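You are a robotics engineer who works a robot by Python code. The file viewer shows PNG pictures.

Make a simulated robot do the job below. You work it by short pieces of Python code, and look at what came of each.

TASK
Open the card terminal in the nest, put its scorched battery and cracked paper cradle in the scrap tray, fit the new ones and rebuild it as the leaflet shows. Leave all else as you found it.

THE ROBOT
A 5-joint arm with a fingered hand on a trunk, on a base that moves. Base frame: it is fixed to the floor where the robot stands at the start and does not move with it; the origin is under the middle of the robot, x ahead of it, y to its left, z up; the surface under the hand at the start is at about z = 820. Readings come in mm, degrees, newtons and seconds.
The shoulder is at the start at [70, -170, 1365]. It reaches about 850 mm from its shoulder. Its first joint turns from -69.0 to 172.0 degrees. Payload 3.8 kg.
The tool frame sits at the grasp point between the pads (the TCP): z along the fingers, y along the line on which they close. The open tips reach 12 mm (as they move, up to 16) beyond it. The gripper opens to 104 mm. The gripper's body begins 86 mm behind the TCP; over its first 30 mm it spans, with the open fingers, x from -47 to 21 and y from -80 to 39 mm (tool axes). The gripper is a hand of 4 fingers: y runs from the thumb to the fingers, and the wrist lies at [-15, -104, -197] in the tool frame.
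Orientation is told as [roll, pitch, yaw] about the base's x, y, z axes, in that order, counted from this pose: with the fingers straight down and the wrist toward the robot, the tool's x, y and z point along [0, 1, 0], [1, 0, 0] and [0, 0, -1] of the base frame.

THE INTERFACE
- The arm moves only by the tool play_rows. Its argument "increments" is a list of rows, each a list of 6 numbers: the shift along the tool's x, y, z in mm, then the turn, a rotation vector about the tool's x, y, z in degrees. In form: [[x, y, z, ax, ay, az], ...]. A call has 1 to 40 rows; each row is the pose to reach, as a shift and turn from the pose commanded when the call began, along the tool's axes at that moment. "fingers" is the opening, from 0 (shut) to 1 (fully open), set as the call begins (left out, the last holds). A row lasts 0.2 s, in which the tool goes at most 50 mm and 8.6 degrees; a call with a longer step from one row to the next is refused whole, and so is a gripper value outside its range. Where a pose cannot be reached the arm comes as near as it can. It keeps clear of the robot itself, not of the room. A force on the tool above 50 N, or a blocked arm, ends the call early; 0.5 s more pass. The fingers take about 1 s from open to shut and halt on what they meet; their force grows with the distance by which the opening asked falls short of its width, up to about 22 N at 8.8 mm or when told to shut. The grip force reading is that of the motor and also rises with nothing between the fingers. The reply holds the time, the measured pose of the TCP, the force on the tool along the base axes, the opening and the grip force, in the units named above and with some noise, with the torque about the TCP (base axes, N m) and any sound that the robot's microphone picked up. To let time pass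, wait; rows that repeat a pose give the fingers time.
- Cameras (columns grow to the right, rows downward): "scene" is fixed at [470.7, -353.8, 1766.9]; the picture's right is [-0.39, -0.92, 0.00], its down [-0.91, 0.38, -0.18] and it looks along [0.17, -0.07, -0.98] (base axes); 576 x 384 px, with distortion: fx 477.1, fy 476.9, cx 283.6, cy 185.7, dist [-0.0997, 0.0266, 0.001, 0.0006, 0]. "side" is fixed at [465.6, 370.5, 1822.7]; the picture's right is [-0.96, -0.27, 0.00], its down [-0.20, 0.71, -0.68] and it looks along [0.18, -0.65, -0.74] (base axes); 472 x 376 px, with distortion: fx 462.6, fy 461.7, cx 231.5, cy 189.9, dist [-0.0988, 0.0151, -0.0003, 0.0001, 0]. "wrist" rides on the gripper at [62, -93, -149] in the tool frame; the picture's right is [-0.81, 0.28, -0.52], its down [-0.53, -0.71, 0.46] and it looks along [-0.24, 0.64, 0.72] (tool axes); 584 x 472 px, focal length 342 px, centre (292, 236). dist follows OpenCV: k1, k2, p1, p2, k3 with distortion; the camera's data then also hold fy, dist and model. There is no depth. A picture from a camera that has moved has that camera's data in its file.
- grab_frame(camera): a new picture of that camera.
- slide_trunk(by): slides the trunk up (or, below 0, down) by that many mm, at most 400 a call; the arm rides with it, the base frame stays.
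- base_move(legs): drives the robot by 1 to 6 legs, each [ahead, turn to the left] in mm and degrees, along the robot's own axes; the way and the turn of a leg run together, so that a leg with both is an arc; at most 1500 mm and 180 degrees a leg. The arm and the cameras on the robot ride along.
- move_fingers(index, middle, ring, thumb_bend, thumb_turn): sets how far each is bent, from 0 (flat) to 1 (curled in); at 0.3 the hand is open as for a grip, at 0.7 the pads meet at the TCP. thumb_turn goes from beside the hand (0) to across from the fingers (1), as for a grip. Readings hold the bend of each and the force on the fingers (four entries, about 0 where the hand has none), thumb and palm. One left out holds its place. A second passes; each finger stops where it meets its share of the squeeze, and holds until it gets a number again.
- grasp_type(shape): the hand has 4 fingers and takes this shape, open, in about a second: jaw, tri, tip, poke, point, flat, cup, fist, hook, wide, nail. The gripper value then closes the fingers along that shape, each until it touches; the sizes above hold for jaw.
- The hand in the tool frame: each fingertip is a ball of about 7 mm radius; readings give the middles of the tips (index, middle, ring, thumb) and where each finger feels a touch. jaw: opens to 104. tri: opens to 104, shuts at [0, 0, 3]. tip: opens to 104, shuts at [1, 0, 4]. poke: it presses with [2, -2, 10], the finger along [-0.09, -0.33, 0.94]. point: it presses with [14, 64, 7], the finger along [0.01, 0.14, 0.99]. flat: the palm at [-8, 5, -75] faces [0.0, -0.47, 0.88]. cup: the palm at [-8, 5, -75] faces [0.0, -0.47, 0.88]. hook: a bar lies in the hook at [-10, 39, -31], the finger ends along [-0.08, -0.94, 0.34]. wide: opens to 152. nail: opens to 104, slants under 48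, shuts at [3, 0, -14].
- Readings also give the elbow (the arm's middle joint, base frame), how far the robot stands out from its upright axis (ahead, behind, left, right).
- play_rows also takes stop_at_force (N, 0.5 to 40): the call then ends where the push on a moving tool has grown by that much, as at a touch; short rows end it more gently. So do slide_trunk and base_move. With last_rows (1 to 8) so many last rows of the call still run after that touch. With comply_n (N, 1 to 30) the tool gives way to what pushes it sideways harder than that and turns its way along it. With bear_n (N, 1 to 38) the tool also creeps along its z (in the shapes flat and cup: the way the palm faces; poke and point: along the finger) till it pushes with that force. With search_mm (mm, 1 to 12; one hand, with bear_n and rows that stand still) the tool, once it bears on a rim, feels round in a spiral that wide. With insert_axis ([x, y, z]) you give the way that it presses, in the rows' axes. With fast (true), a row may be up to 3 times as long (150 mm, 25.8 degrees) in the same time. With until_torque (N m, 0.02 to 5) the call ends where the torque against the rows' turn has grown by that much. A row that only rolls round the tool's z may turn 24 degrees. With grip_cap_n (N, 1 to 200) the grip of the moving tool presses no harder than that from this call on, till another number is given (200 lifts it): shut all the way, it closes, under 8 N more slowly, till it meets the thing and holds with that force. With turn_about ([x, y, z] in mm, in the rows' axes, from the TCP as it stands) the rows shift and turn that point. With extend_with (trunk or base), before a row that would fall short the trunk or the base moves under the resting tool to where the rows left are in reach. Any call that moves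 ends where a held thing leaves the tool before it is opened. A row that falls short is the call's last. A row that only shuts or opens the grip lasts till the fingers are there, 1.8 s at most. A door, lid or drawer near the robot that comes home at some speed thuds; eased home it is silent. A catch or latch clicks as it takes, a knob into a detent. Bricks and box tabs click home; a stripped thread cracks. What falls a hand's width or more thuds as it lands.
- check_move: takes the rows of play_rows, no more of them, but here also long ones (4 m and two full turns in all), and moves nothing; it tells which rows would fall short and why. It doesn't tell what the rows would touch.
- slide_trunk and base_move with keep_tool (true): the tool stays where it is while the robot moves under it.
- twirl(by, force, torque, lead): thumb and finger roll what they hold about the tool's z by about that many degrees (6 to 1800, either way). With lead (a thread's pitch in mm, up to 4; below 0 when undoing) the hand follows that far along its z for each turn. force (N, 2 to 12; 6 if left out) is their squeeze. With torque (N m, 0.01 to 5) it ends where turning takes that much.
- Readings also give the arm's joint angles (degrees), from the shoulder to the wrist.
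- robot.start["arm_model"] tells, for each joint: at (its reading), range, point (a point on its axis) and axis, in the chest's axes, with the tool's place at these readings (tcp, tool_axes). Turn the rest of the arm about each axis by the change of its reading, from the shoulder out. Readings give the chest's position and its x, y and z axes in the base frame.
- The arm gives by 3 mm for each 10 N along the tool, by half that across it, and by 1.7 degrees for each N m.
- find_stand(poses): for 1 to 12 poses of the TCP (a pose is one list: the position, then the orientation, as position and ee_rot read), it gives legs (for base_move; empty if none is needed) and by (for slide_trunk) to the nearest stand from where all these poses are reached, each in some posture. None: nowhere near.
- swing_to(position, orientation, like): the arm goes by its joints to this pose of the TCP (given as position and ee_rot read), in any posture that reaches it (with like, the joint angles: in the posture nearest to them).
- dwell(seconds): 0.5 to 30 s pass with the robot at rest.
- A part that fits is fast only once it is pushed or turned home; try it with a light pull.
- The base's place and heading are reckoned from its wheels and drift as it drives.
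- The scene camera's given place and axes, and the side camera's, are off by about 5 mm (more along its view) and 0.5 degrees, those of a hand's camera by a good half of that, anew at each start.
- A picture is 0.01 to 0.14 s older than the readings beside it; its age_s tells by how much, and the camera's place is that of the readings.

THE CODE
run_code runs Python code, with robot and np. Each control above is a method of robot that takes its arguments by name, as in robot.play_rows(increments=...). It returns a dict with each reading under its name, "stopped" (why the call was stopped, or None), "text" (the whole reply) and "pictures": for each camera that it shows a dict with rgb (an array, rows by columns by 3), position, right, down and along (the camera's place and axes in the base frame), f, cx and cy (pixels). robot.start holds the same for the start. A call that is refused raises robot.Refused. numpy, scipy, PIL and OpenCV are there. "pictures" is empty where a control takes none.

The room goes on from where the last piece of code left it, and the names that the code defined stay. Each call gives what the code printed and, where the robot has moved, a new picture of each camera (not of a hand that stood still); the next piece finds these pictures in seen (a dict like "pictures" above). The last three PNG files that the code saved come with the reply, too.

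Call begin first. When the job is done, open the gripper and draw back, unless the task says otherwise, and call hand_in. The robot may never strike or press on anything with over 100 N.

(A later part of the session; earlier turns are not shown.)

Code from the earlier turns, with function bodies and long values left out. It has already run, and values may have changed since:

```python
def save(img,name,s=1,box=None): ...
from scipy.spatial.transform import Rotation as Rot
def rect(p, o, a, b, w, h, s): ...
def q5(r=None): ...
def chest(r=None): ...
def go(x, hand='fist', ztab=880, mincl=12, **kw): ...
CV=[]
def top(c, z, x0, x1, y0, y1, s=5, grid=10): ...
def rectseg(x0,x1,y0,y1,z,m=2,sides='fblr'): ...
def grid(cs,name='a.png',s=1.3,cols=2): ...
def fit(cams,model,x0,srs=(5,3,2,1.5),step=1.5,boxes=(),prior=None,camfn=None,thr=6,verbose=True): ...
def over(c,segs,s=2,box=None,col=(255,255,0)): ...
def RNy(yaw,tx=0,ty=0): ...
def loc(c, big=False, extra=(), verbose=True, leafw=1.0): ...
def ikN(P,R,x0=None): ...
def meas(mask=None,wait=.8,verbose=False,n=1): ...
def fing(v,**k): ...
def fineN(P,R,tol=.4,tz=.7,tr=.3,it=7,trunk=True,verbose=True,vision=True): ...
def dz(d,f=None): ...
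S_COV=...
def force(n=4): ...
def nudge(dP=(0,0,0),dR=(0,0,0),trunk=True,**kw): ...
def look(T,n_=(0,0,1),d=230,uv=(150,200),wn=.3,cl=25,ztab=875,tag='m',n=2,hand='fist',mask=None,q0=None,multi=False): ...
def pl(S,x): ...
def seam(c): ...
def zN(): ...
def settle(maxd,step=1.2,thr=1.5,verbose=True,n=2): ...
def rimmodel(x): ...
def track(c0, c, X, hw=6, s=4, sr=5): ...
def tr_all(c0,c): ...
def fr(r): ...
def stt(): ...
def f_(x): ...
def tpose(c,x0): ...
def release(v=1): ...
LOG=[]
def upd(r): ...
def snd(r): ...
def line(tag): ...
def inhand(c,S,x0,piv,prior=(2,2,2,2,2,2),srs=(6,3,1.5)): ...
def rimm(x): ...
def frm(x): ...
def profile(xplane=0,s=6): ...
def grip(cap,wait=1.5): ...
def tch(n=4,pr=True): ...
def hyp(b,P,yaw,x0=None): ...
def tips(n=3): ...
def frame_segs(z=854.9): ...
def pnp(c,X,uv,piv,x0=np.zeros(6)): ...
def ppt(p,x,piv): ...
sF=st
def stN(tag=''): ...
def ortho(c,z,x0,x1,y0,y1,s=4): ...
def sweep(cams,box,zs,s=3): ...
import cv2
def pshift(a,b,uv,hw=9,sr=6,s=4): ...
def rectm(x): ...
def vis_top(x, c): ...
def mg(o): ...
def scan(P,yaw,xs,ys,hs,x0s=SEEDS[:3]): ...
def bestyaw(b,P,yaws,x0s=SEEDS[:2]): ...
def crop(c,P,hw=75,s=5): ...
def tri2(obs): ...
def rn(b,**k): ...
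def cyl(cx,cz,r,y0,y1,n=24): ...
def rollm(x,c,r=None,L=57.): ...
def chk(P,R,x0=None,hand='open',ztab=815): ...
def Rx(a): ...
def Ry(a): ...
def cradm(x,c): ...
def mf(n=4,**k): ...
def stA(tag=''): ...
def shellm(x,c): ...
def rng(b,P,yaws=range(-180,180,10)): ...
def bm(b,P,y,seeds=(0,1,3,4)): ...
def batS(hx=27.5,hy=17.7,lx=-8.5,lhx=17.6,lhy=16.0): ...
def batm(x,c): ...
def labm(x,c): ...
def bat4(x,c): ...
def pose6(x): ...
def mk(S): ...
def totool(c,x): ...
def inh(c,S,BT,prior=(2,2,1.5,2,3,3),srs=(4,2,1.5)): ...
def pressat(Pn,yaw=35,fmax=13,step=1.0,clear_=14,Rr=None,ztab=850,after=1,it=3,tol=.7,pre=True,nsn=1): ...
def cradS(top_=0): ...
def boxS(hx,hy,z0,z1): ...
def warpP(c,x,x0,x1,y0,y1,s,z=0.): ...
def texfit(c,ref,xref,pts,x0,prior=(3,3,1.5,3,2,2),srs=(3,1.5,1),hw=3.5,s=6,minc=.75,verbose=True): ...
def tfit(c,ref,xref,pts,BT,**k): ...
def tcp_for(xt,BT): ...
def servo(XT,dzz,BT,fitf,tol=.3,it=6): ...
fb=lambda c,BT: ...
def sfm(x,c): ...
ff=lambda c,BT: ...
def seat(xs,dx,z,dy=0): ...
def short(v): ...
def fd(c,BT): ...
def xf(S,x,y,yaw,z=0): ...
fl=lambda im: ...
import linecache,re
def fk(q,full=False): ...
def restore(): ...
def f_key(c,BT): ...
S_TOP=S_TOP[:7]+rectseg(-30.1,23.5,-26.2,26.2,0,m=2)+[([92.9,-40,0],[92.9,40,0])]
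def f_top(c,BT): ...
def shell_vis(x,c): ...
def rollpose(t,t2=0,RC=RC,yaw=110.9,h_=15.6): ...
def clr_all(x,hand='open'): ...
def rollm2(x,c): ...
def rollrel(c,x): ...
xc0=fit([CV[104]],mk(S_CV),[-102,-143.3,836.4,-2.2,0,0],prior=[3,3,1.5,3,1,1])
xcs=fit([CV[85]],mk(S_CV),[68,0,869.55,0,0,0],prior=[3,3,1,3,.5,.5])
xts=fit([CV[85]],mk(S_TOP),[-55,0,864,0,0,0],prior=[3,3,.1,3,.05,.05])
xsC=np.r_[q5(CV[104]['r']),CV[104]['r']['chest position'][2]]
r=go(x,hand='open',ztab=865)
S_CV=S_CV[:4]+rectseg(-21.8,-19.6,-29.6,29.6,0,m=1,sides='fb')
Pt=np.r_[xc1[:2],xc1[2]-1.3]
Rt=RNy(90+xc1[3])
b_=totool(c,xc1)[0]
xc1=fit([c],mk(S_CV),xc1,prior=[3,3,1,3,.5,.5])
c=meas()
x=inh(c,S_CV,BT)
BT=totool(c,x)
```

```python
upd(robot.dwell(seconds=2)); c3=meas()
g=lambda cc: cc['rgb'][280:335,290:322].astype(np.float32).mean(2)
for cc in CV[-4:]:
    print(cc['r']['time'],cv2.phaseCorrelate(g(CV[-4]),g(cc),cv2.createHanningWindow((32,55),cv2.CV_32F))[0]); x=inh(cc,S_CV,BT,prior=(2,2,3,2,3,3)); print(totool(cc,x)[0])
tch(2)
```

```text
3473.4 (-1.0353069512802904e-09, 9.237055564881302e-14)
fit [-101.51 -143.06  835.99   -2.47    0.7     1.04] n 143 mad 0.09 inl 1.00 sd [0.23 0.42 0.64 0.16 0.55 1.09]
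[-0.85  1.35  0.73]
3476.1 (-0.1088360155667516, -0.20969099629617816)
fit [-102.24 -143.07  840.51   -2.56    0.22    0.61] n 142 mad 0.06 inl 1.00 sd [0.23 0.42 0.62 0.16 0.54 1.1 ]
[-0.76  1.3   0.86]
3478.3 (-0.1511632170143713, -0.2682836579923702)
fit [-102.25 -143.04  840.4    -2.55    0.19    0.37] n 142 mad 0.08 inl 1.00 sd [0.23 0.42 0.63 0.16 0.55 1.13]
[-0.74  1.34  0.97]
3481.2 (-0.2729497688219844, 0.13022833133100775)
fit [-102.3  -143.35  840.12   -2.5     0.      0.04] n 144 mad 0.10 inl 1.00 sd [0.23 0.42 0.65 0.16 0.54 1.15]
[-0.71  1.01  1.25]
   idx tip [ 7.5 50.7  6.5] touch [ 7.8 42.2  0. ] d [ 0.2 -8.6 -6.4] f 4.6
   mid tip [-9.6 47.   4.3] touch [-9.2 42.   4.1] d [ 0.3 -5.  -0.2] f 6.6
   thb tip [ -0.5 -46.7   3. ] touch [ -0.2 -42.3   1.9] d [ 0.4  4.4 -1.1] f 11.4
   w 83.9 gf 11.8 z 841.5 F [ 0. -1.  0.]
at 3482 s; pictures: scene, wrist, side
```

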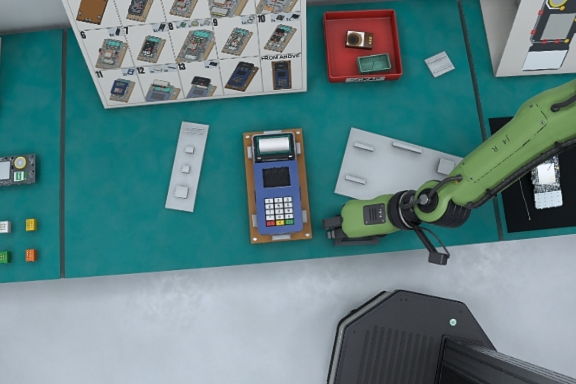

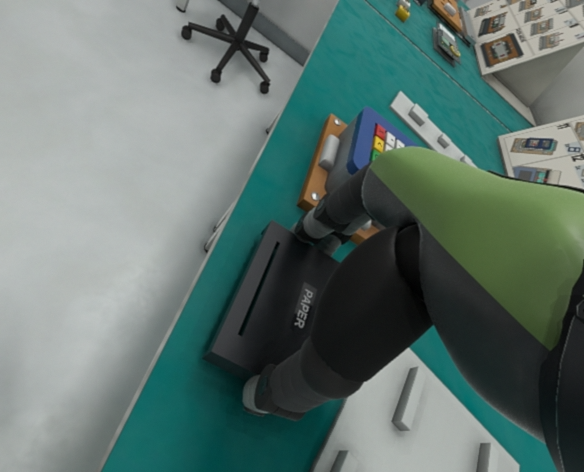

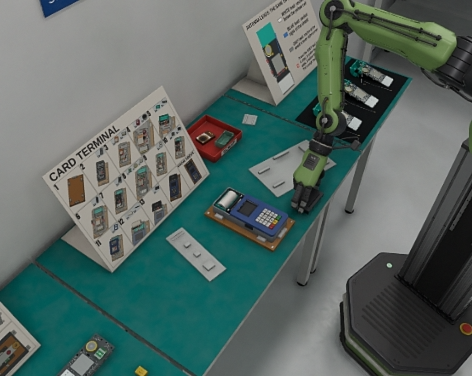

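```python
BT=(np.array([-0.65,0.9,0.3]),totool(c3,x)[1])
dz(52)
XT=np.array([67.9,0.3,869.55,0.0,0,0])
P_,R_=tcp_for(XT+[0.6,0,24,0,0,0],BT); print(P_,Rot.from_matrix(R_@RNy(0).T).as_euler('ZYX',degrees=True))
x0=np.r_[q5(),chest()[0][2]]; W=[]
for px,py in ((-15,-100),(45,-50),(P_[0],P_[1])):
    Pw=np.array([px,py,896.]); x=ikN(Pw,R_,x0); print(chk(Pw,R_,x0,ztab=860)); x0=x; W.append(x)
for x in W:
    r=go(x,hand='open',ztab=860,mm=14,deg=3); print(r['stopped'],r['width'],r['finger forces'])
    if r['stopped'] or r['width']<75: break
c=meas(verbose=True); x=inh(c,S_CV,BT,prior=(2,2,1,2,3,3)); BT=totool(c,x); print(BT[0], c['P'])
xt=fit([c],mk(S_TOP),[-55,0.5,864,0,0,0],prior=[3,3,.1,3,.05,.05])
save(over(c,mk(S_CV)(x,c)+mk(S_TOP)(xt,c),2),'a.png')
```

```text
[ 67.85  -0.6  893.85] [89.71  0.25  0.09]
([-51.7, 105.4, 106.5, -6.4, 92.4, 1288.6], 14.3, [22.7, 'table'])
([-49.8, 115.0, 93.2, 7.6, 102.2, 1236.3], 16.2, [22.7, 'table'])
([-47.7, 123.9, 84.7, 17.1, 111.3, 1173.5], 18.3, [22.7, 'table'])
None 83.9 [4.4, 6.6, 0.1, 0.0, 11.3, 0.0]
None 83.8 [3.6, 7.2, 0.1, 0.0, 10.8, 0.0]
None 83.8 [3.8, 7.1, 0.0, 0.0, 11.1, 0.1]
loc [ 0.25 -0.36 -0.58 -0.03  0.01 -0.01] edges 145 mad 0.11 leaf 6 mad 0.60 sd [0.22 0.07 0.21]
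fit [ 66.57   0.65 892.52   0.11  -0.74  -0.28] n 138 mad 0.07 inl 0.98 sd [0.17 0.38 0.4  0.15 0.45 1.22]
[-0.55  0.87  0.55] [ 66.02  -0.22 893.08]
fit [-55.21   0.07 864.03  -0.17   0.02  -0.01] n 417 mad 0.15 inl 0.92 sd [0.03 0.04 0.04 0.04 0.02 0.02]
at 3493 s; pictures: scene, wrist, side, a.png
```

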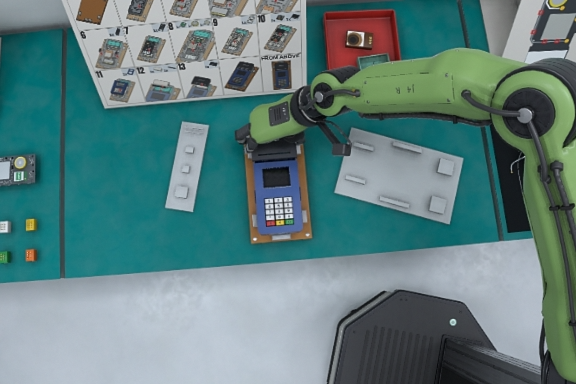

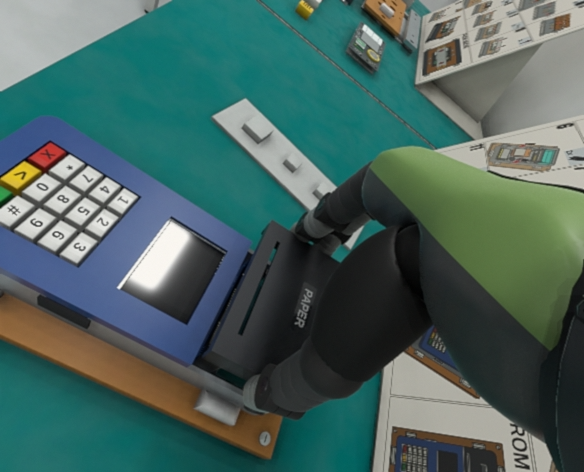

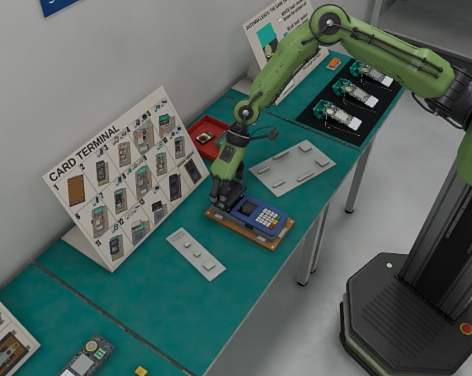

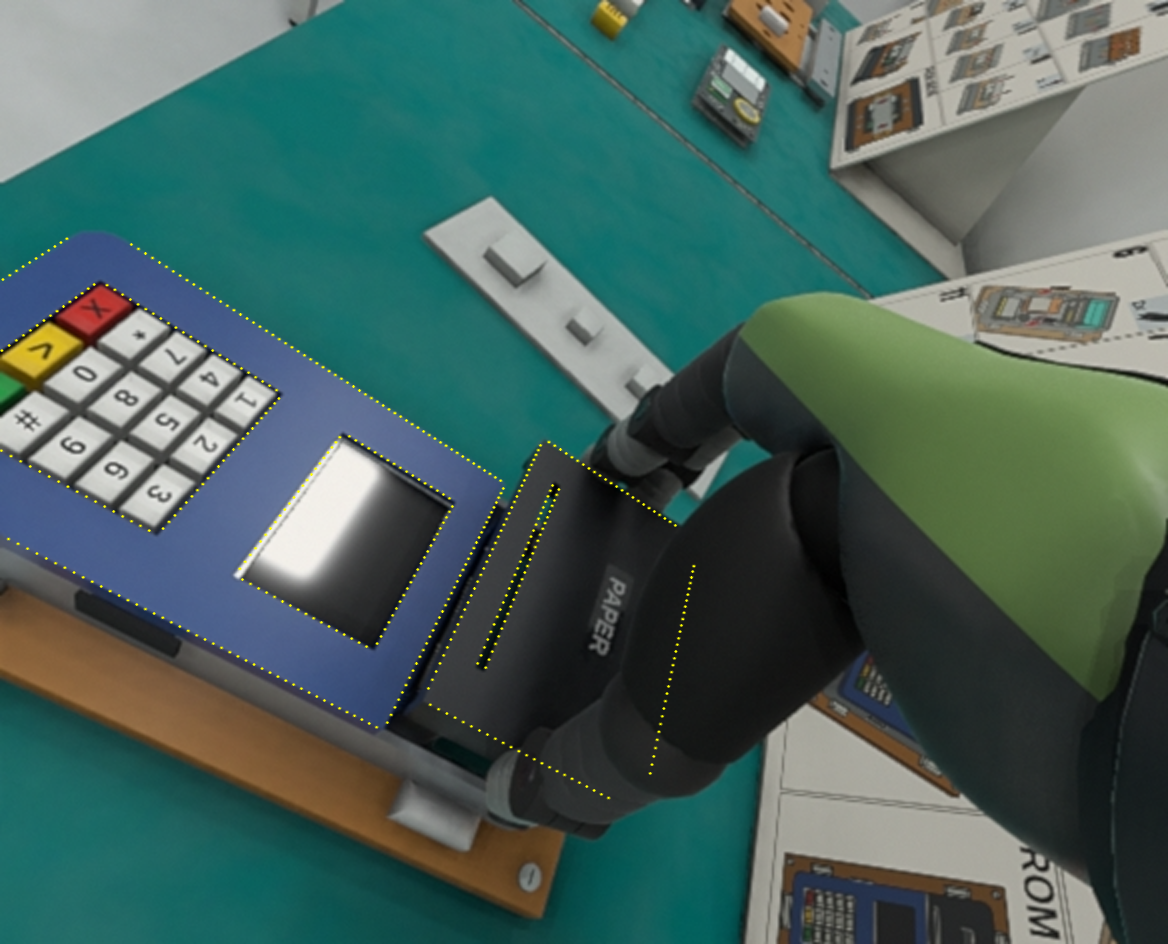

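```python
XT=np.array([67.95,-0.05,869.55,-0.17,0,0])
def f_cov(c,BT): return inh(c,S_CV,BT,prior=(1.5,1.5,.5,2,2,1.5))
n0=len(LOG)
c,x=servo(XT+[0.7,0,0,0,0,0],12.5,BT,f_cov,tol=.3,it=5); BT=totool(c,x)
xt=fit([c],mk(S_TOP),xt,prior=[3,3,.1,3,.05,.05],verbose=False); print('top',xt,'rel',x[:4]-xt[:4])
for i in range(4):
    dz(-2); F=force(1); c=meas(wait=.5); x=f_cov(c,BT); BT=totool(c,x); xt=fit([c],mk(S_TOP),xt,prior=[3,3,.1,3,.05,.05],verbose=False)
    print('   rel',np.round(x[:4]-xt[:4]-[123.12,.19,5.67,-.09],2),'F',np.round(F[:3],1),'inhand',np.round(BT[0],2),LOG[n0:])
    if F[2]>1.5 or x[2]<874.6: break
save(over(c,mk(S_CV)(x,c),3,(130,170,420,460)),'a.png')
```

```text
fine 5 err [ 0.08 -0.07  0.31] [ 0.01  0.01 -0.42]
fit [ 68.89   0.43 882.38  -0.62   0.25   0.16] n 137 mad 0.10 inl 0.96 sd [0.1  0.23 0.23 0.12 0.31 0.69]
   in hand [-0.69  1.43  0.53] err [ 0.24  0.48 12.83 -0.45  0.25  0.16]
top [-55.07   0.06 864.1   -0.18   0.05  -0.  ] rel [123.97   0.37  18.28  -0.44]
fit [ 69.34   0.45 880.16  -0.19   0.32   0.32] n 136 mad 0.10 inl 0.99 sd [0.1  0.23 0.23 0.12 0.33 0.69]
   rel [ 1.33  0.17 10.35  0.1 ] F [-0.4  0.5  0.5] inhand [-0.97  1.44  0.54] []
fit [ 69.11   0.04 877.95  -0.56  -0.11  -0.07] n 140 mad 0.09 inl 0.99 sd [0.1  0.22 0.23 0.11 0.31 0.69]
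   rel [ 1.16 -0.26  8.11 -0.27] F [ 0.7 -0.2  0.1] inhand [-0.55  1.09  0.53] []
fit [ 69.01   0.98 875.9   -0.55   0.    -0.08] n 141 mad 0.13 inl 0.99 sd [0.1  0.22 0.24 0.11 0.31 0.69]
   rel [ 1.16  0.73  6.11 -0.26] F [-0.1  0.8  0.9] inhand [-0.54  1.11  0.56] []
fit [ 69.34   0.54 874.01  -0.64  -0.17  -0.18] n 141 mad 0.16 inl 0.99 sd [0.1  0.22 0.24 0.12 0.31 0.69]
   rel [ 1.38  0.28  4.18 -0.37] F [0.9 0.1 0.2] inhand [-0.54  1.14  0.59] []
at 3512 s; pictures: scene, wrist, side, a.png
```

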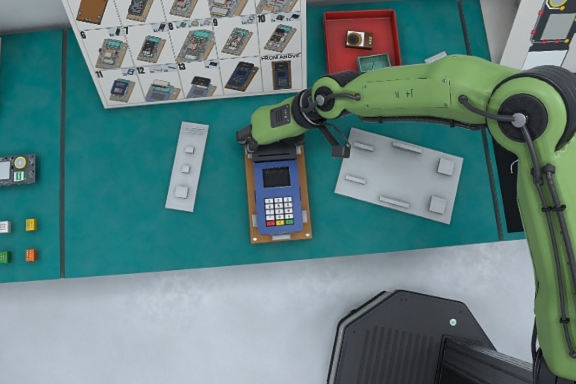

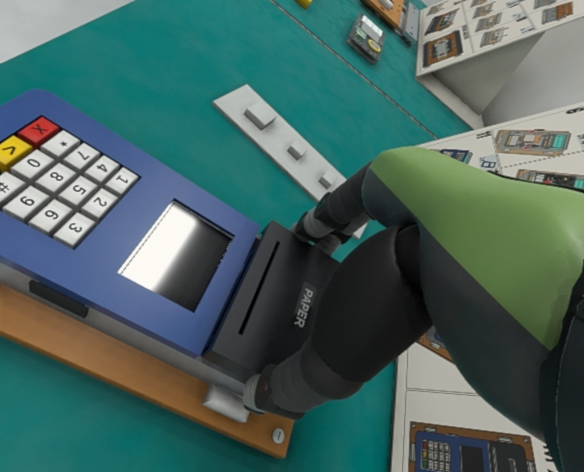

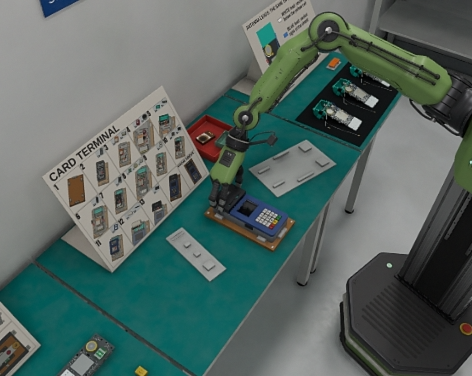

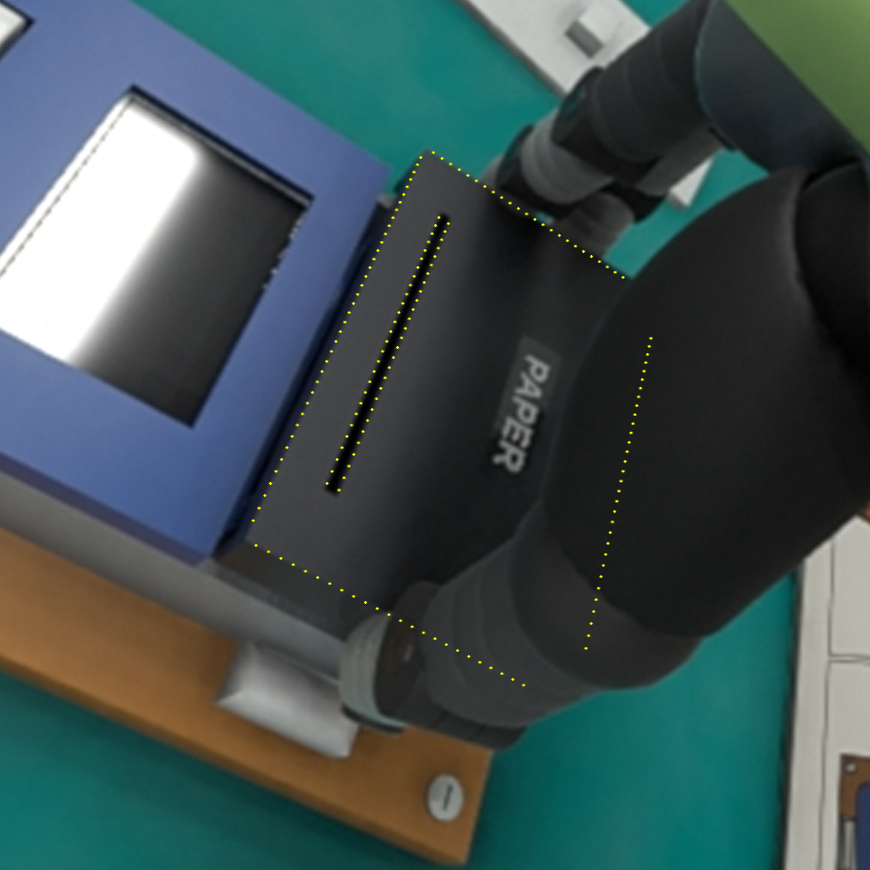

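```python
def covrel():
    global c,x,xt,BT
    F=force(1); c=meas(wait=.5); x=f_cov(c,BT); BT=totool(c,x); xt=fit([c],mk(S_TOP),xt,prior=[3,3,.1,3,.05,.05],verbose=False)
    e=x[:4]-xt[:4]-[123.12,.19,5.67,-.09]; print('   rel',np.round(e,2),'F',np.round(F[:3],1),'inhand',np.round(BT[0],2),LOG[n0:]); return F,e
e=x[:4]-xt[:4]-[123.12,.19,5.67,-.09]
for k in range(4):
    if abs(e[0])<.3 and abs(e[1])<.35: break
    nudge((-e[0]*.8,-e[1]*.8,0),trunk=False); F,e=covrel()
for i in range(9):
    dz(-0.9); F,e=covrel()
    if F[2]>6 or len(LOG)>n0 or (F[2]>2.5 and e[2]>1.0): break
save(over(c,mk(S_CV)(x,c),3,(130,170,420,460)),'a.png')
```

```text
fit [ 68.55   0.57 873.66  -0.63   0.09  -0.08] n 140 mad 0.18 inl 0.98 sd [0.1  0.22 0.24 0.12 0.3  0.69]
   rel [ 0.51  0.42  3.89 -0.39] F [ 0.3 -0.2 -0.4] inhand [-0.56  1.29  0.61] []
fit [ 67.85   0.8  874.26  -0.64   0.3    0.26] n 137 mad 0.14 inl 0.99 sd [0.1  0.23 0.24 0.12 0.32 0.69]
   rel [-0.13  0.54  4.5  -0.34] F [0.4 0.4 0.1] inhand [-0.58  1.44  0.63] []
fit [ 68.62  -0.04 873.61  -0.19   0.33   0.43] n 139 mad 0.14 inl 0.99 sd [0.1  0.23 0.24 0.11 0.3  0.69]
   rel [ 0.62 -0.26  3.85  0.05] F [-0.2 -0.5  1.3] inhand [-0.89  1.59  0.63] []
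fit [ 67.6    0.23 874.04  -0.55   0.36   0.54] n 140 mad 0.15 inl 0.99 sd [0.1  0.23 0.24 0.12 0.31 0.69]
   rel [-0.34  0.04  4.3  -0.3 ] F [0.6 0.4 0.4] inhand [-0.57  1.64  0.68] []
fit [ 67.49   0.4  873.53   0.25   0.43   0.63] n 138 mad 0.11 inl 0.99 sd [0.1  0.23 0.23 0.11 0.31 0.69]
   rel [-0.39  0.19  3.82  0.51] F [ 0.6 -0.5  0.6] inhand [-0.65  1.79  0.68] []
fit [ 67.47   0.13 872.49  -0.14   0.4    0.53] n 140 mad 0.13 inl 0.99 sd [0.1  0.23 0.23 0.12 0.3  0.69]
   rel [-0.48 -0.04  2.77  0.1 ] F [ 0.5 -0.9  0.1] inhand [-0.35  1.85  0.7 ] []
fit [ 67.63   0.59 871.6   -0.69   0.32   0.6 ] n 140 mad 0.10 inl 0.99 sd [0.1  0.22 0.23 0.11 0.3  0.69]
   rel [-0.11  0.26  1.82 -0.4 ] F [ 0.8 -0.4 -1.1] inhand [-0.65  1.73  0.71] []
fit [ 67.75   0.19 870.5   -0.86   0.26   0.43] n 141 mad 0.09 inl 0.99 sd [0.1  0.22 0.23 0.11 0.3  0.68]
   rel [-0.03 -0.02  0.73 -0.62] F [ 0.2  1.  -0.2] inhand [-0.56  1.74  0.71] []
fit [ 67.11   0.24 869.77  -0.49  -0.05   0.44] n 141 mad 0.06 inl 0.98 sd [0.1  0.23 0.23 0.12 0.34 0.69]
   rel [-0.46 -0.01 -0.03 -0.19] F [0.6 0.2 0.1] inhand [-0.51  1.35  0.84] []
fit [ 67.37   0.19 869.59  -0.56   0.01   0.31] n 141 mad 0.03 inl 0.99 sd [0.1  0.23 0.23 0.11 0.34 0.69]
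   rel [-0.32 -0.07 -0.22 -0.26] F [ 0.2 -0.3 -0.5] inhand [-0.44  1.42  0.87] []
fit [ 67.51   0.67 868.58  -0.39   0.6    0.64] n 139 mad 0.04 inl 0.99 sd [0.1  0.23 0.23 0.11 0.3  0.68]
   rel [-0.09  0.23 -1.21 -0.14] F [ 0.3 -0.3  0.7] inhand [-0.41  2.27  0.85] []
fit [ 67.56   0.93 868.    -0.18   0.87   0.76] n 140 mad 0.04 inl 1.00 sd [0.1  0.22 0.23 0.11 0.31 0.68]
   rel [-0.09  0.58 -1.72  0.08] F [0.4 0.  2.2] inhand [-0.53  1.91  0.92] []
fit [ 67.69   0.91 867.85  -0.22   1.     0.76] n 140 mad 0.03 inl 1.00 sd [0.1  0.22 0.23 0.11 0.32 0.67]
   rel [ 0.01  0.52 -1.87  0.07] F [0.1 1.4 4.7] inhand [-0.71  1.83  0.91] []
at 3532 s; pictures: scene, wrist, side, a.png
```

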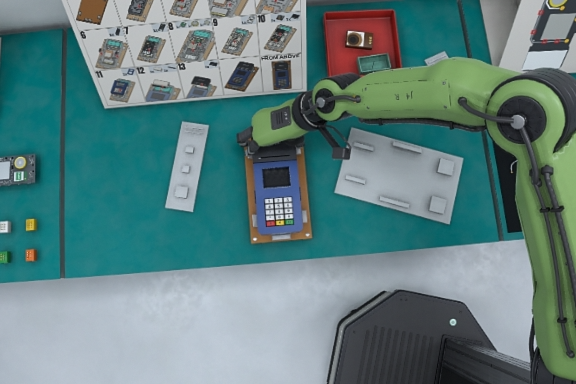

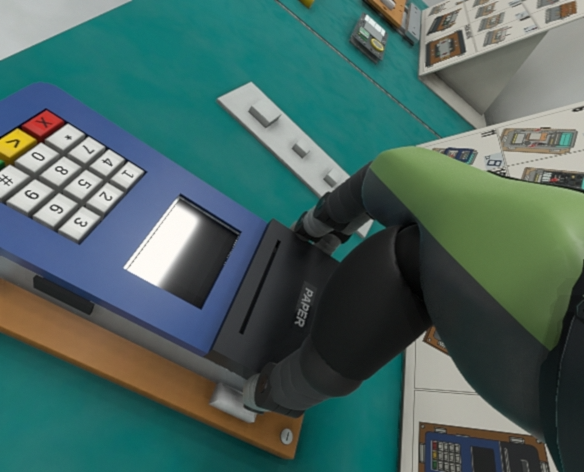

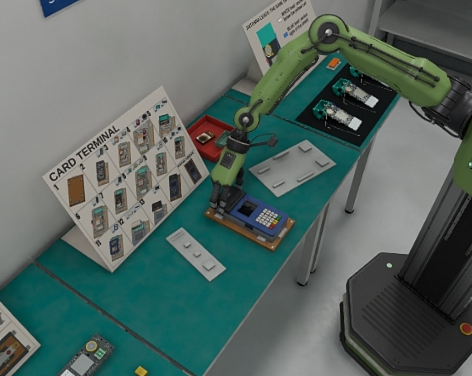

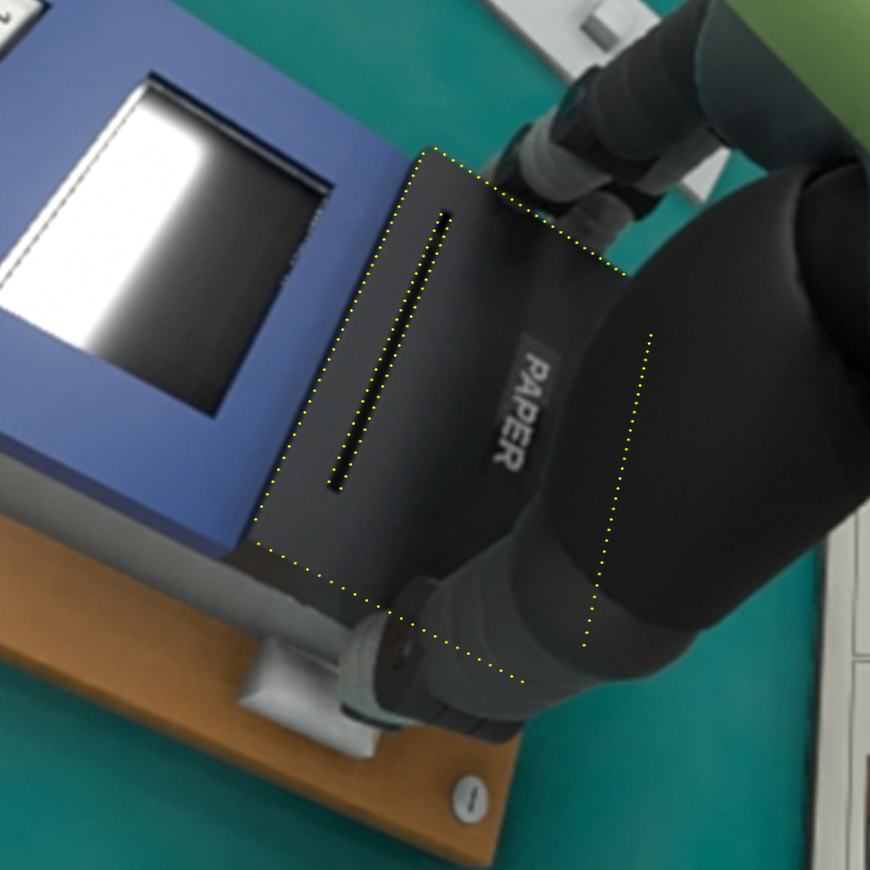

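```python
for i in range(6):
    dz(-0.7); F,e=covrel()
    if F[2]>9.5 or len(LOG)>n0: break
sF('now')
save(over(c,mk(S_CV)(x,c),3,(130,170,420,460)),'a.png')
```

```text
fit [ 67.79   1.2  867.58  -0.17   1.11   0.82] n 140 mad 0.04 inl 0.99 sd [0.1  0.22 0.23 0.11 0.32 0.68]
   rel [ 0.06  0.77 -2.12  0.1 ] F [-0.2 -0.6  4.7] inhand [-0.73  1.69  0.9 ] []
fit [ 67.84   1.23 867.34  -0.15   1.28   0.72] n 139 mad 0.04 inl 0.99 sd [0.1  0.22 0.23 0.11 0.32 0.68]
   rel [ 0.1   0.86 -2.29  0.12] F [-0.4 -0.   6.3] inhand [-0.78  1.83  0.84] []
fit [ 67.78   1.24 867.33  -0.17   1.35   0.71] n 139 mad 0.04 inl 0.99 sd [0.1  0.22 0.23 0.11 0.32 0.68]
   rel [ 0.13  0.81 -2.29  0.13] F [0.2 0.7 6.2] inhand [-0.81  1.89  0.78] []
fit [ 68.07   1.67 866.92  -0.06   1.63   0.56] n 140 mad 0.07 inl 0.99 sd [0.1  0.22 0.23 0.11 0.33 0.68]
   rel [ 0.27  1.23 -2.69  0.18] F [-0.2 -0.1  8. ] inhand [-0.85  1.56  0.68] []
fit [ 67.8    3.84 865.94   0.01   1.59   0.37] n 140 mad 0.07 inl 0.99 sd [0.1  0.22 0.23 0.11 0.33 0.68]
   rel [ 0.31  1.97 -3.53 -0.  ] F [-0.3 -1.4 10.5] inhand [-0.9   1.62  0.57] []
now z 868.6 F [-0.6 -0.6  9.2] M [ 0.02  0.02 -0.02] ff [4.7, 6.8, 0.0, 0.1, 11.1, 0.0] w 82.4 gf 12.1
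at 3541 s; pictures: scene, wrist, side, a.png
```

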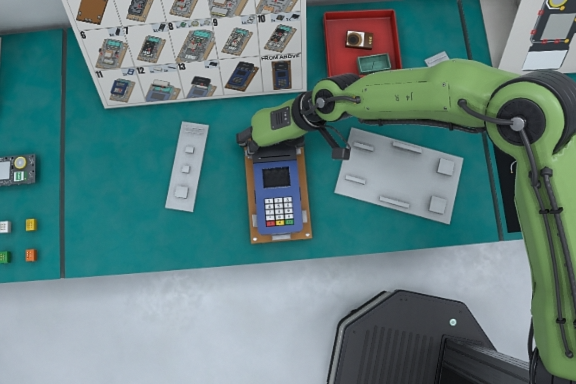

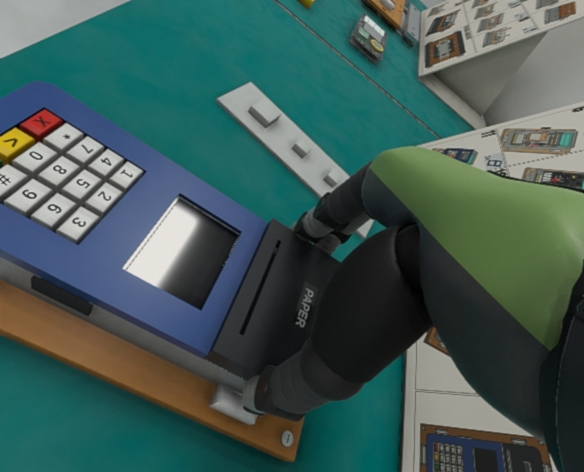

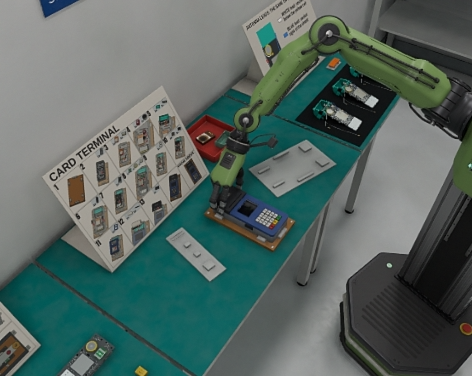

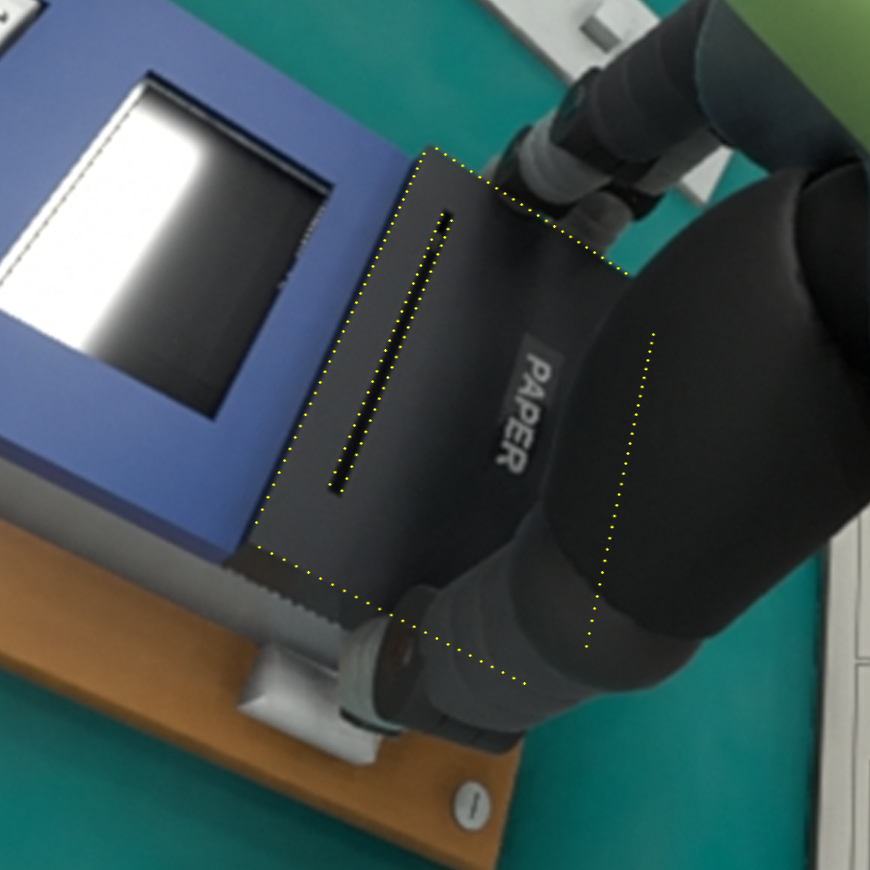

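```python
dz(3.0); sF('eased'); release(0.97); sF('open'); dz(27)
c=meas(verbose=True); print(c['P'],CV[85]['P'],LOG[n0:])
xt=fit([c],mk(S_TOP),[-55,0.3,864,0,0,0],prior=[3,3,.1,3,.05,.05])
x=fit([c],mk(S_CV),[68,0,869.6,0,0,0],prior=[3,3,2,3,2,2]); print(x[:4]-xt[:4])
x85=fit([CV[85]],mk(S_CV),[68,0,869.6,0,0,0],prior=[3,3,2,3,2,2]); print(x85[:4]-xts[:4])
def side(cc,y,x0,x1,z0,z1,s):
    return np.ascontiguousarray(rect(cc,np.array([x0,y,z1],float),np.array([1.,0,0]),np.array([0,0,-1.]),x1-x0,z1-z0,s))
save(np.vstack([side(c,-42.1+xt[1],0,105,835,880,12),side(CV[85],-42.1+xts[1],0,105,835,880,12)]),'a.png')
```

```text
eased z 869.2 F [0.2 0.4 5.2] M [0.03 0.03 0.04] ff [4.9, 7.0, 0.1, 0.1, 11.0, 0.0] w 84.4 gf 11.8
  NOTE {'heard': 'snap'}
released w 98.3 [0.0, 0.1, 0.0, 0.0, 0.0, 0.0] []
open z 869.3 F [ 0.1  0.3 -0. ] M [0.01 0.   0.03] ff [0.1, 0.0, 0.0, 0.1, 0.1, 0.0] w 96.9 gf 0.0
loc [ 0.16 -0.16  0.21  0.01  0.01 -0.02] edges 132 mad 0.08 leaf 6 mad 0.27 sd [0.22 0.08 0.2 ]
[ 67.42   0.04 895.2 ] [ 65.3    1.34 894.87] [(3544.7, {'heard': 'snap'})]
fit [-55.45   0.18 864.02  -0.29   0.02  -0.  ] n 410 mad 0.17 inl 0.92 sd [0.04 0.05 0.04 0.05 0.02 0.02]
fit [ 67.74  -0.14 868.39  -0.17   0.68   0.31] n 172 mad 0.06 inl 1.00 sd [0.14 0.29 0.63 0.12 0.39 0.39]
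[123.19  -0.32   4.37   0.12]
fit [ 67.42   0.99 869.05   0.1    0.53   0.24] n 170 mad 0.05 inl 1.00 sd [0.15 0.28 0.62 0.12 0.39 0.4 ]
[123.22   0.49   4.96   0.02]
at 3548 s; pictures: scene, wrist, side, a.png
```

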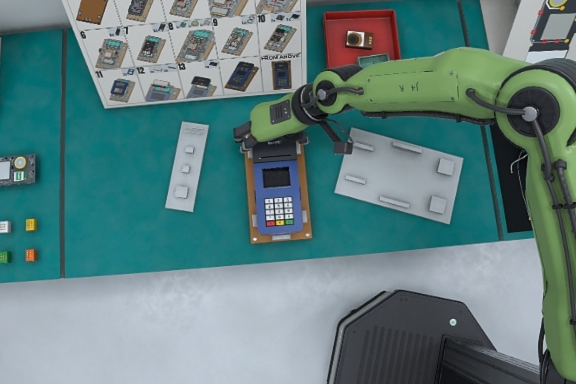

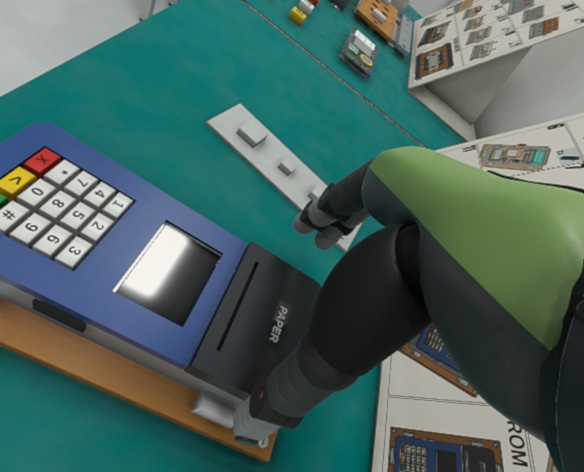

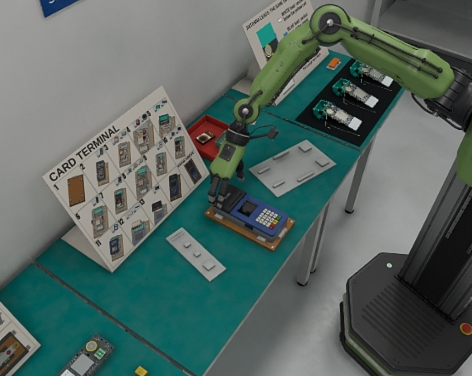

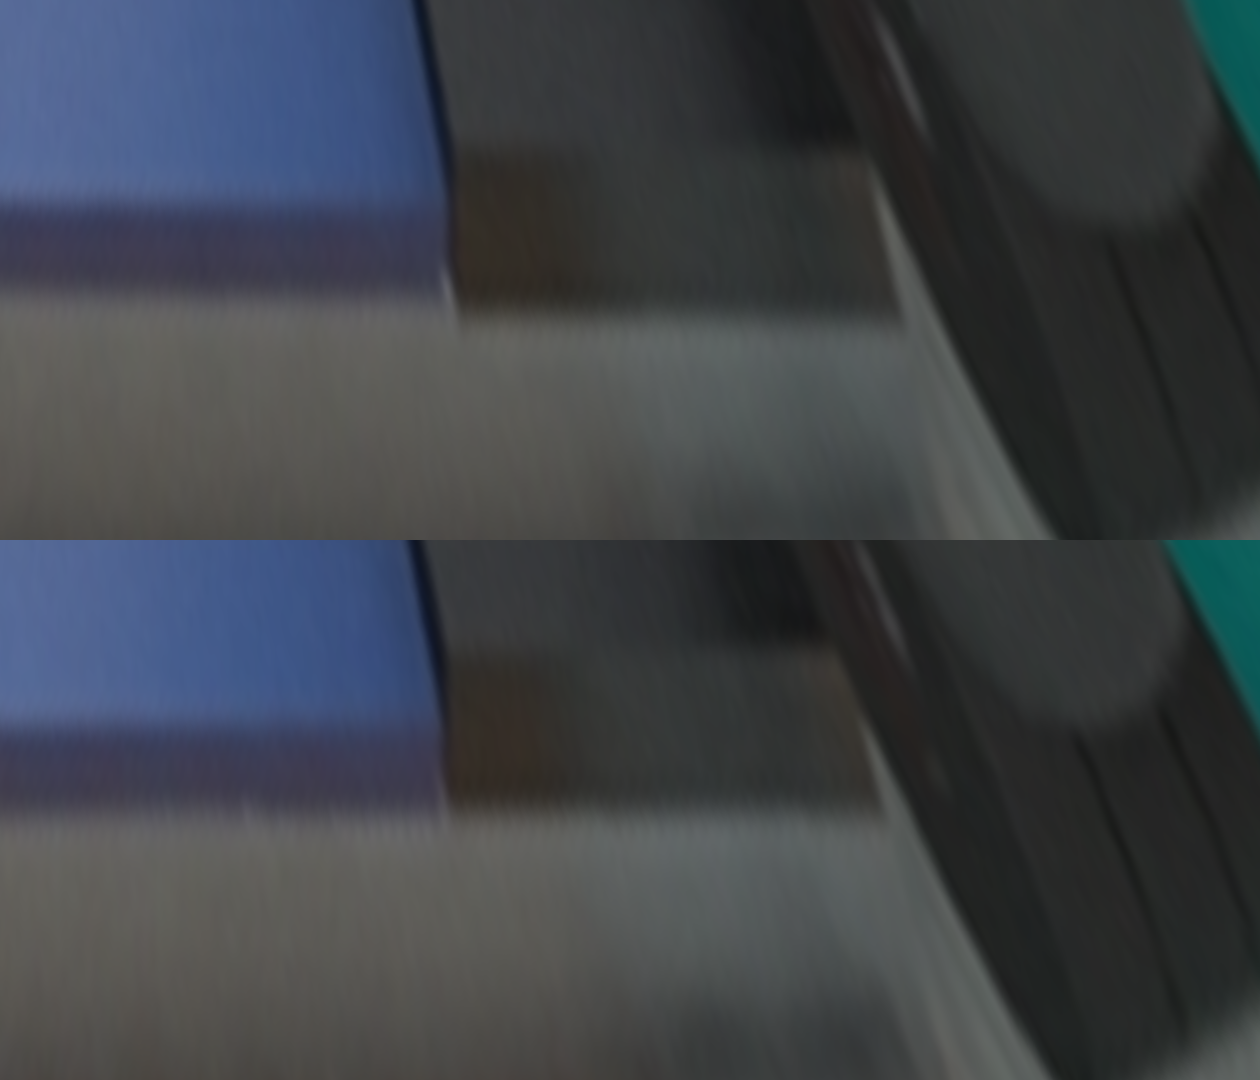

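```python
SRC={k:''.join(v[2]) for k,v in linecache.cache.items() if k.startswith('code') and len(v)>2}
for k,s_ in SRC.items():
    for m in re.finditer(r'^def (pressat)\(.*(\n[ \t]+.*)*',s_,re.M): print('##',k,'\n',m.group(0))
print('pressat' in globals(), type(globals().get('pressat')))
restore()
```

```text
## code245 
 def pressat(Pn,yaw=35,fmax=14,step=1.0,clear_=14,Rr=None,ztab=850,after=1,it=3,tol=.7,pre=True):
    R_=RNy(yaw) if Rr is None else Rr
    P_=np.array(Pn,float)+[0,0,6.5]-R_@TP
    ck=chk(P_,R_,None); print('chk',ck); assert ck is not None and ck[2][0]>0 and ck[1]>1
    if pre:
        x=ikN(P_+[0,0,clear_+12],R_); go(x,hand='fist',ztab=ztab); dz(-12)
    c=fineN(P_+[0,0,clear_],R_,tol=tol,tz=2,tr=.8,it=it,verbose=False)
    dz(-(c['P'][2]-P_[2]-2.5))
    n0=len(LOG); log=[]; left=None
    for i in range(30):
        dz(-step); r=upd(robot.dwell(seconds=.5)); F=FN(r); log.append('%.1f:%.1f'%(zN()-P_[2],F[2]))
        if left is None and any('click' in str(l) for l in LOG[n0:]): left=after; log.append('CLICK')
        if left is not None:
            if left<=0: break
            left-=1
        if F[2]>fmax or np.hypot(F[0],F[1])>max(6,.6*F[2]) or zN()-P_[2]<-12: break
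    t=CUR['r'].get('touch'); Pp,Rp_=pose()
    print(' '.join(log),'F',np.round(F,1),'touch',None if not t else [None if a is None else np.round(toN(Pp+Rp_@np.array(a)),1).tolist() for a in t])
    dz(4); dz(clear_+8)
    return LOG[n0:]
## code246 
 def pressat(Pn,yaw=35,fmax=13,step=1.0,clear_=14,Rr=None,ztab=850,after=1,it=3,tol=.7,pre=True,nsn=1):
    R_=RNy(yaw) if Rr is None else Rr
    P_=np.array(Pn,float)+[0,0,6.5]-R_@TP
    ck=chk(P_,R_,None); print('chk',ck); assert ck is not None and ck[2][0]>0 and ck[1]>1
    if pre:
        x=ikN(P_+[0,0,clear_+12],R_); go(x,hand='fist',ztab=ztab); dz(-12)
    c=fineN(P_+[0,0,clear_],R_,tol=tol,tz=2,tr=.8,it=it,verbose=False)
    dz(-(c['P'][2]-P_[2]-2.5))
    n0=len(LOG); log=[]; left=None; nl=n0
    for i in range(30):
        dz(-step); r=upd(robot.dwell(seconds=.5)); F=FN(r); log.append('%.1f:%.1f'%(zN()-P_[2],F[2]))
        if len(LOG)>nl: log.append(str([l[1] for l in LOG[nl:]])); nl=len(LOG)
        if left is None and str(LOG[n0:]).count('snap')>=nsn: left=after
        if left is not None:
            if left<=0: break
            left-=1
        if F[2]>fmax or np.hypot(F[0],F[1])>max(6,.6*F[2]) or zN()-P_[2]<-12: break
    t=CUR['r'].get('touch'); Pp,Rp_=pose()
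    print(' '.join(log),'F',np.round(F,1),'touch',None if not t else [None if a is None else np.round(toN(Pp+Rp_@np.array(a)),1).tolist() for a in t])
    dz(4); dz(clear_+8)
    return LOG[n0:]
True <class 'function'>
restored side
at 3548 s; pictures: none, as the robot has not moved
```

```python
dz(25); upd(robot.grasp_type(shape='poke')); TP=tips()[0]
x0=np.r_[q5(),chest()[0][2]]
Pn=np.array([68,-2,869.3]); R_=RNy(90); P_=Pn+[0,0,6.5]-R_@TP
x=ikN(P_+[0,0,16],R_,x0); print(chk(P_,R_,x0,ztab=860)); r=go(x,hand='open',ztab=865)
print(pressat(Pn,yaw=90,fmax=7.5,pre=False,clear_=12,it=2))
```

```text
bend [0.71, 0.93, 0.95, 1.0, 1.0] idx [2.2 1.3 2.9] mid [ -8.8  -4.4 -46.8] ring [-24.9  -8.1 -55.4] thb [  5.9  -3.1 -41. ]
([-47.6, 123.1, 84.4, 17.5, 110.2, 1157.1], 18.4, [5.7, 'table'])
chk ([-47.6, 123.1, 84.7, 17.2, 110.2, 1157.9], 18.4, [50.7, 'table'])
3.9:1.4 3.8:3.7 3.2:6.8 3.2:6.1 2.5:7.3 3.2:11.1 F [-0.1 -0.  11.1] touch [[65.6, 1.2, 870.8], None, None, None]
[]
at 3566 s; pictures: scene, wrist, side
```

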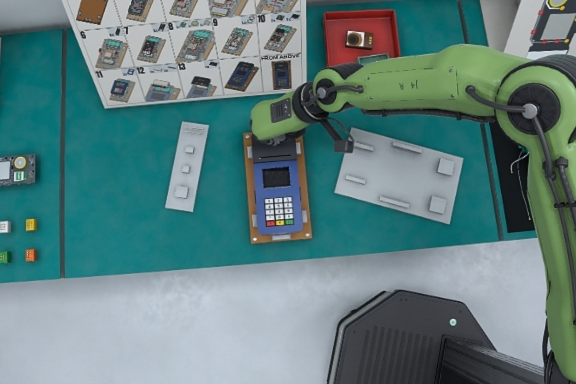

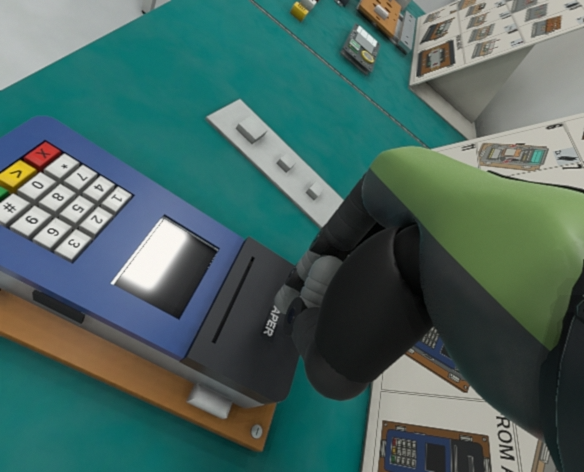

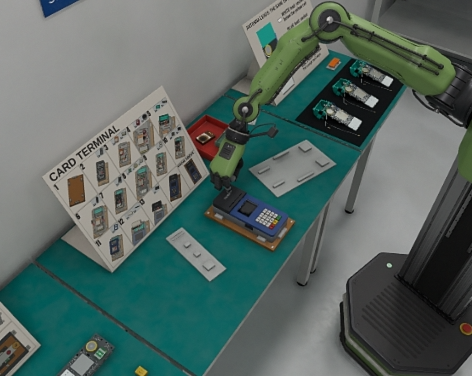

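```python
dz(25); upd(robot.grasp_type(shape='fist'))
E1=loc(look((0,0,862),n_=(0,0,1),d=250,uv=(150,230),ztab=885))
E2=loc(look((0,-42,850),n_=(0,-.75,.65),d=230,uv=(150,200),ztab=880))
E3=look((275,-200,830),n_=(-.35,-.1,1),d=260,uv=(150,220),ztab=890)
xt=fit([E1,E2],mk(S_TOP),[-55,0.3,864,0,0,0],prior=[3,3,2,3,2,2]); x=fit([E1,E2],mk(S_CV),[68,0,869.6,0,0,0],prior=[3,3,2,3,2,2])
grid([E1,E2,E3,top(E1,866,-105,105,-130,130,2.25,0)[:472,:584]],'a.png',1.45)
print(LOG[-3:])
```

```text
look [ -62.    143.     64.     41.05   95.61 1220.5 ] [-0.01 -0.19  0.   -0.96  5.35  0.5 ] [58.5, 'table']
loc [ 0.28  0.29 -0.59 -0.01  0.   -0.  ] edges 226 mad 0.12 leaf 16 mad 0.45 sd [0.17 0.1  0.19]
look [ -37.48   86.03   93.29    2.62   68.38 1267.97] [ 0.    0.    0.   -0.01 -0.02 -0.03] [25.0, 'table']
loc [-0.01 -0.42 -0.14 -0.05  0.01 -0.04] edges 241 mad 0.21 leaf 1 mad 0.40 sd [0.29 0.2  0.25]
look [ -62.    109.5    58.34   19.08   46.11 1287.1 ] [-0.06 -0.07 -0.    2.51  6.01  1.59] [41.3, 'leaf']
fit [-55.57   0.26 864.37  -0.21   0.26   0.03] n 980 mad 0.24 inl 0.77 sd [0.04 0.04 0.04 0.04 0.04 0.05]
fit [ 67.31  -0.38 869.9   -0.21  -0.1   -0.33] n 404 mad 0.14 inl 0.86 sd [0.05 0.05 0.1  0.09 0.12 0.21]
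[(2998.4, {'heard': 'snap'}), (3342.7, {'heard': 'snap'}), (3544.7, {'heard': 'snap'})]
at 3586 s; pictures: scene, wrist, side, a.png
```

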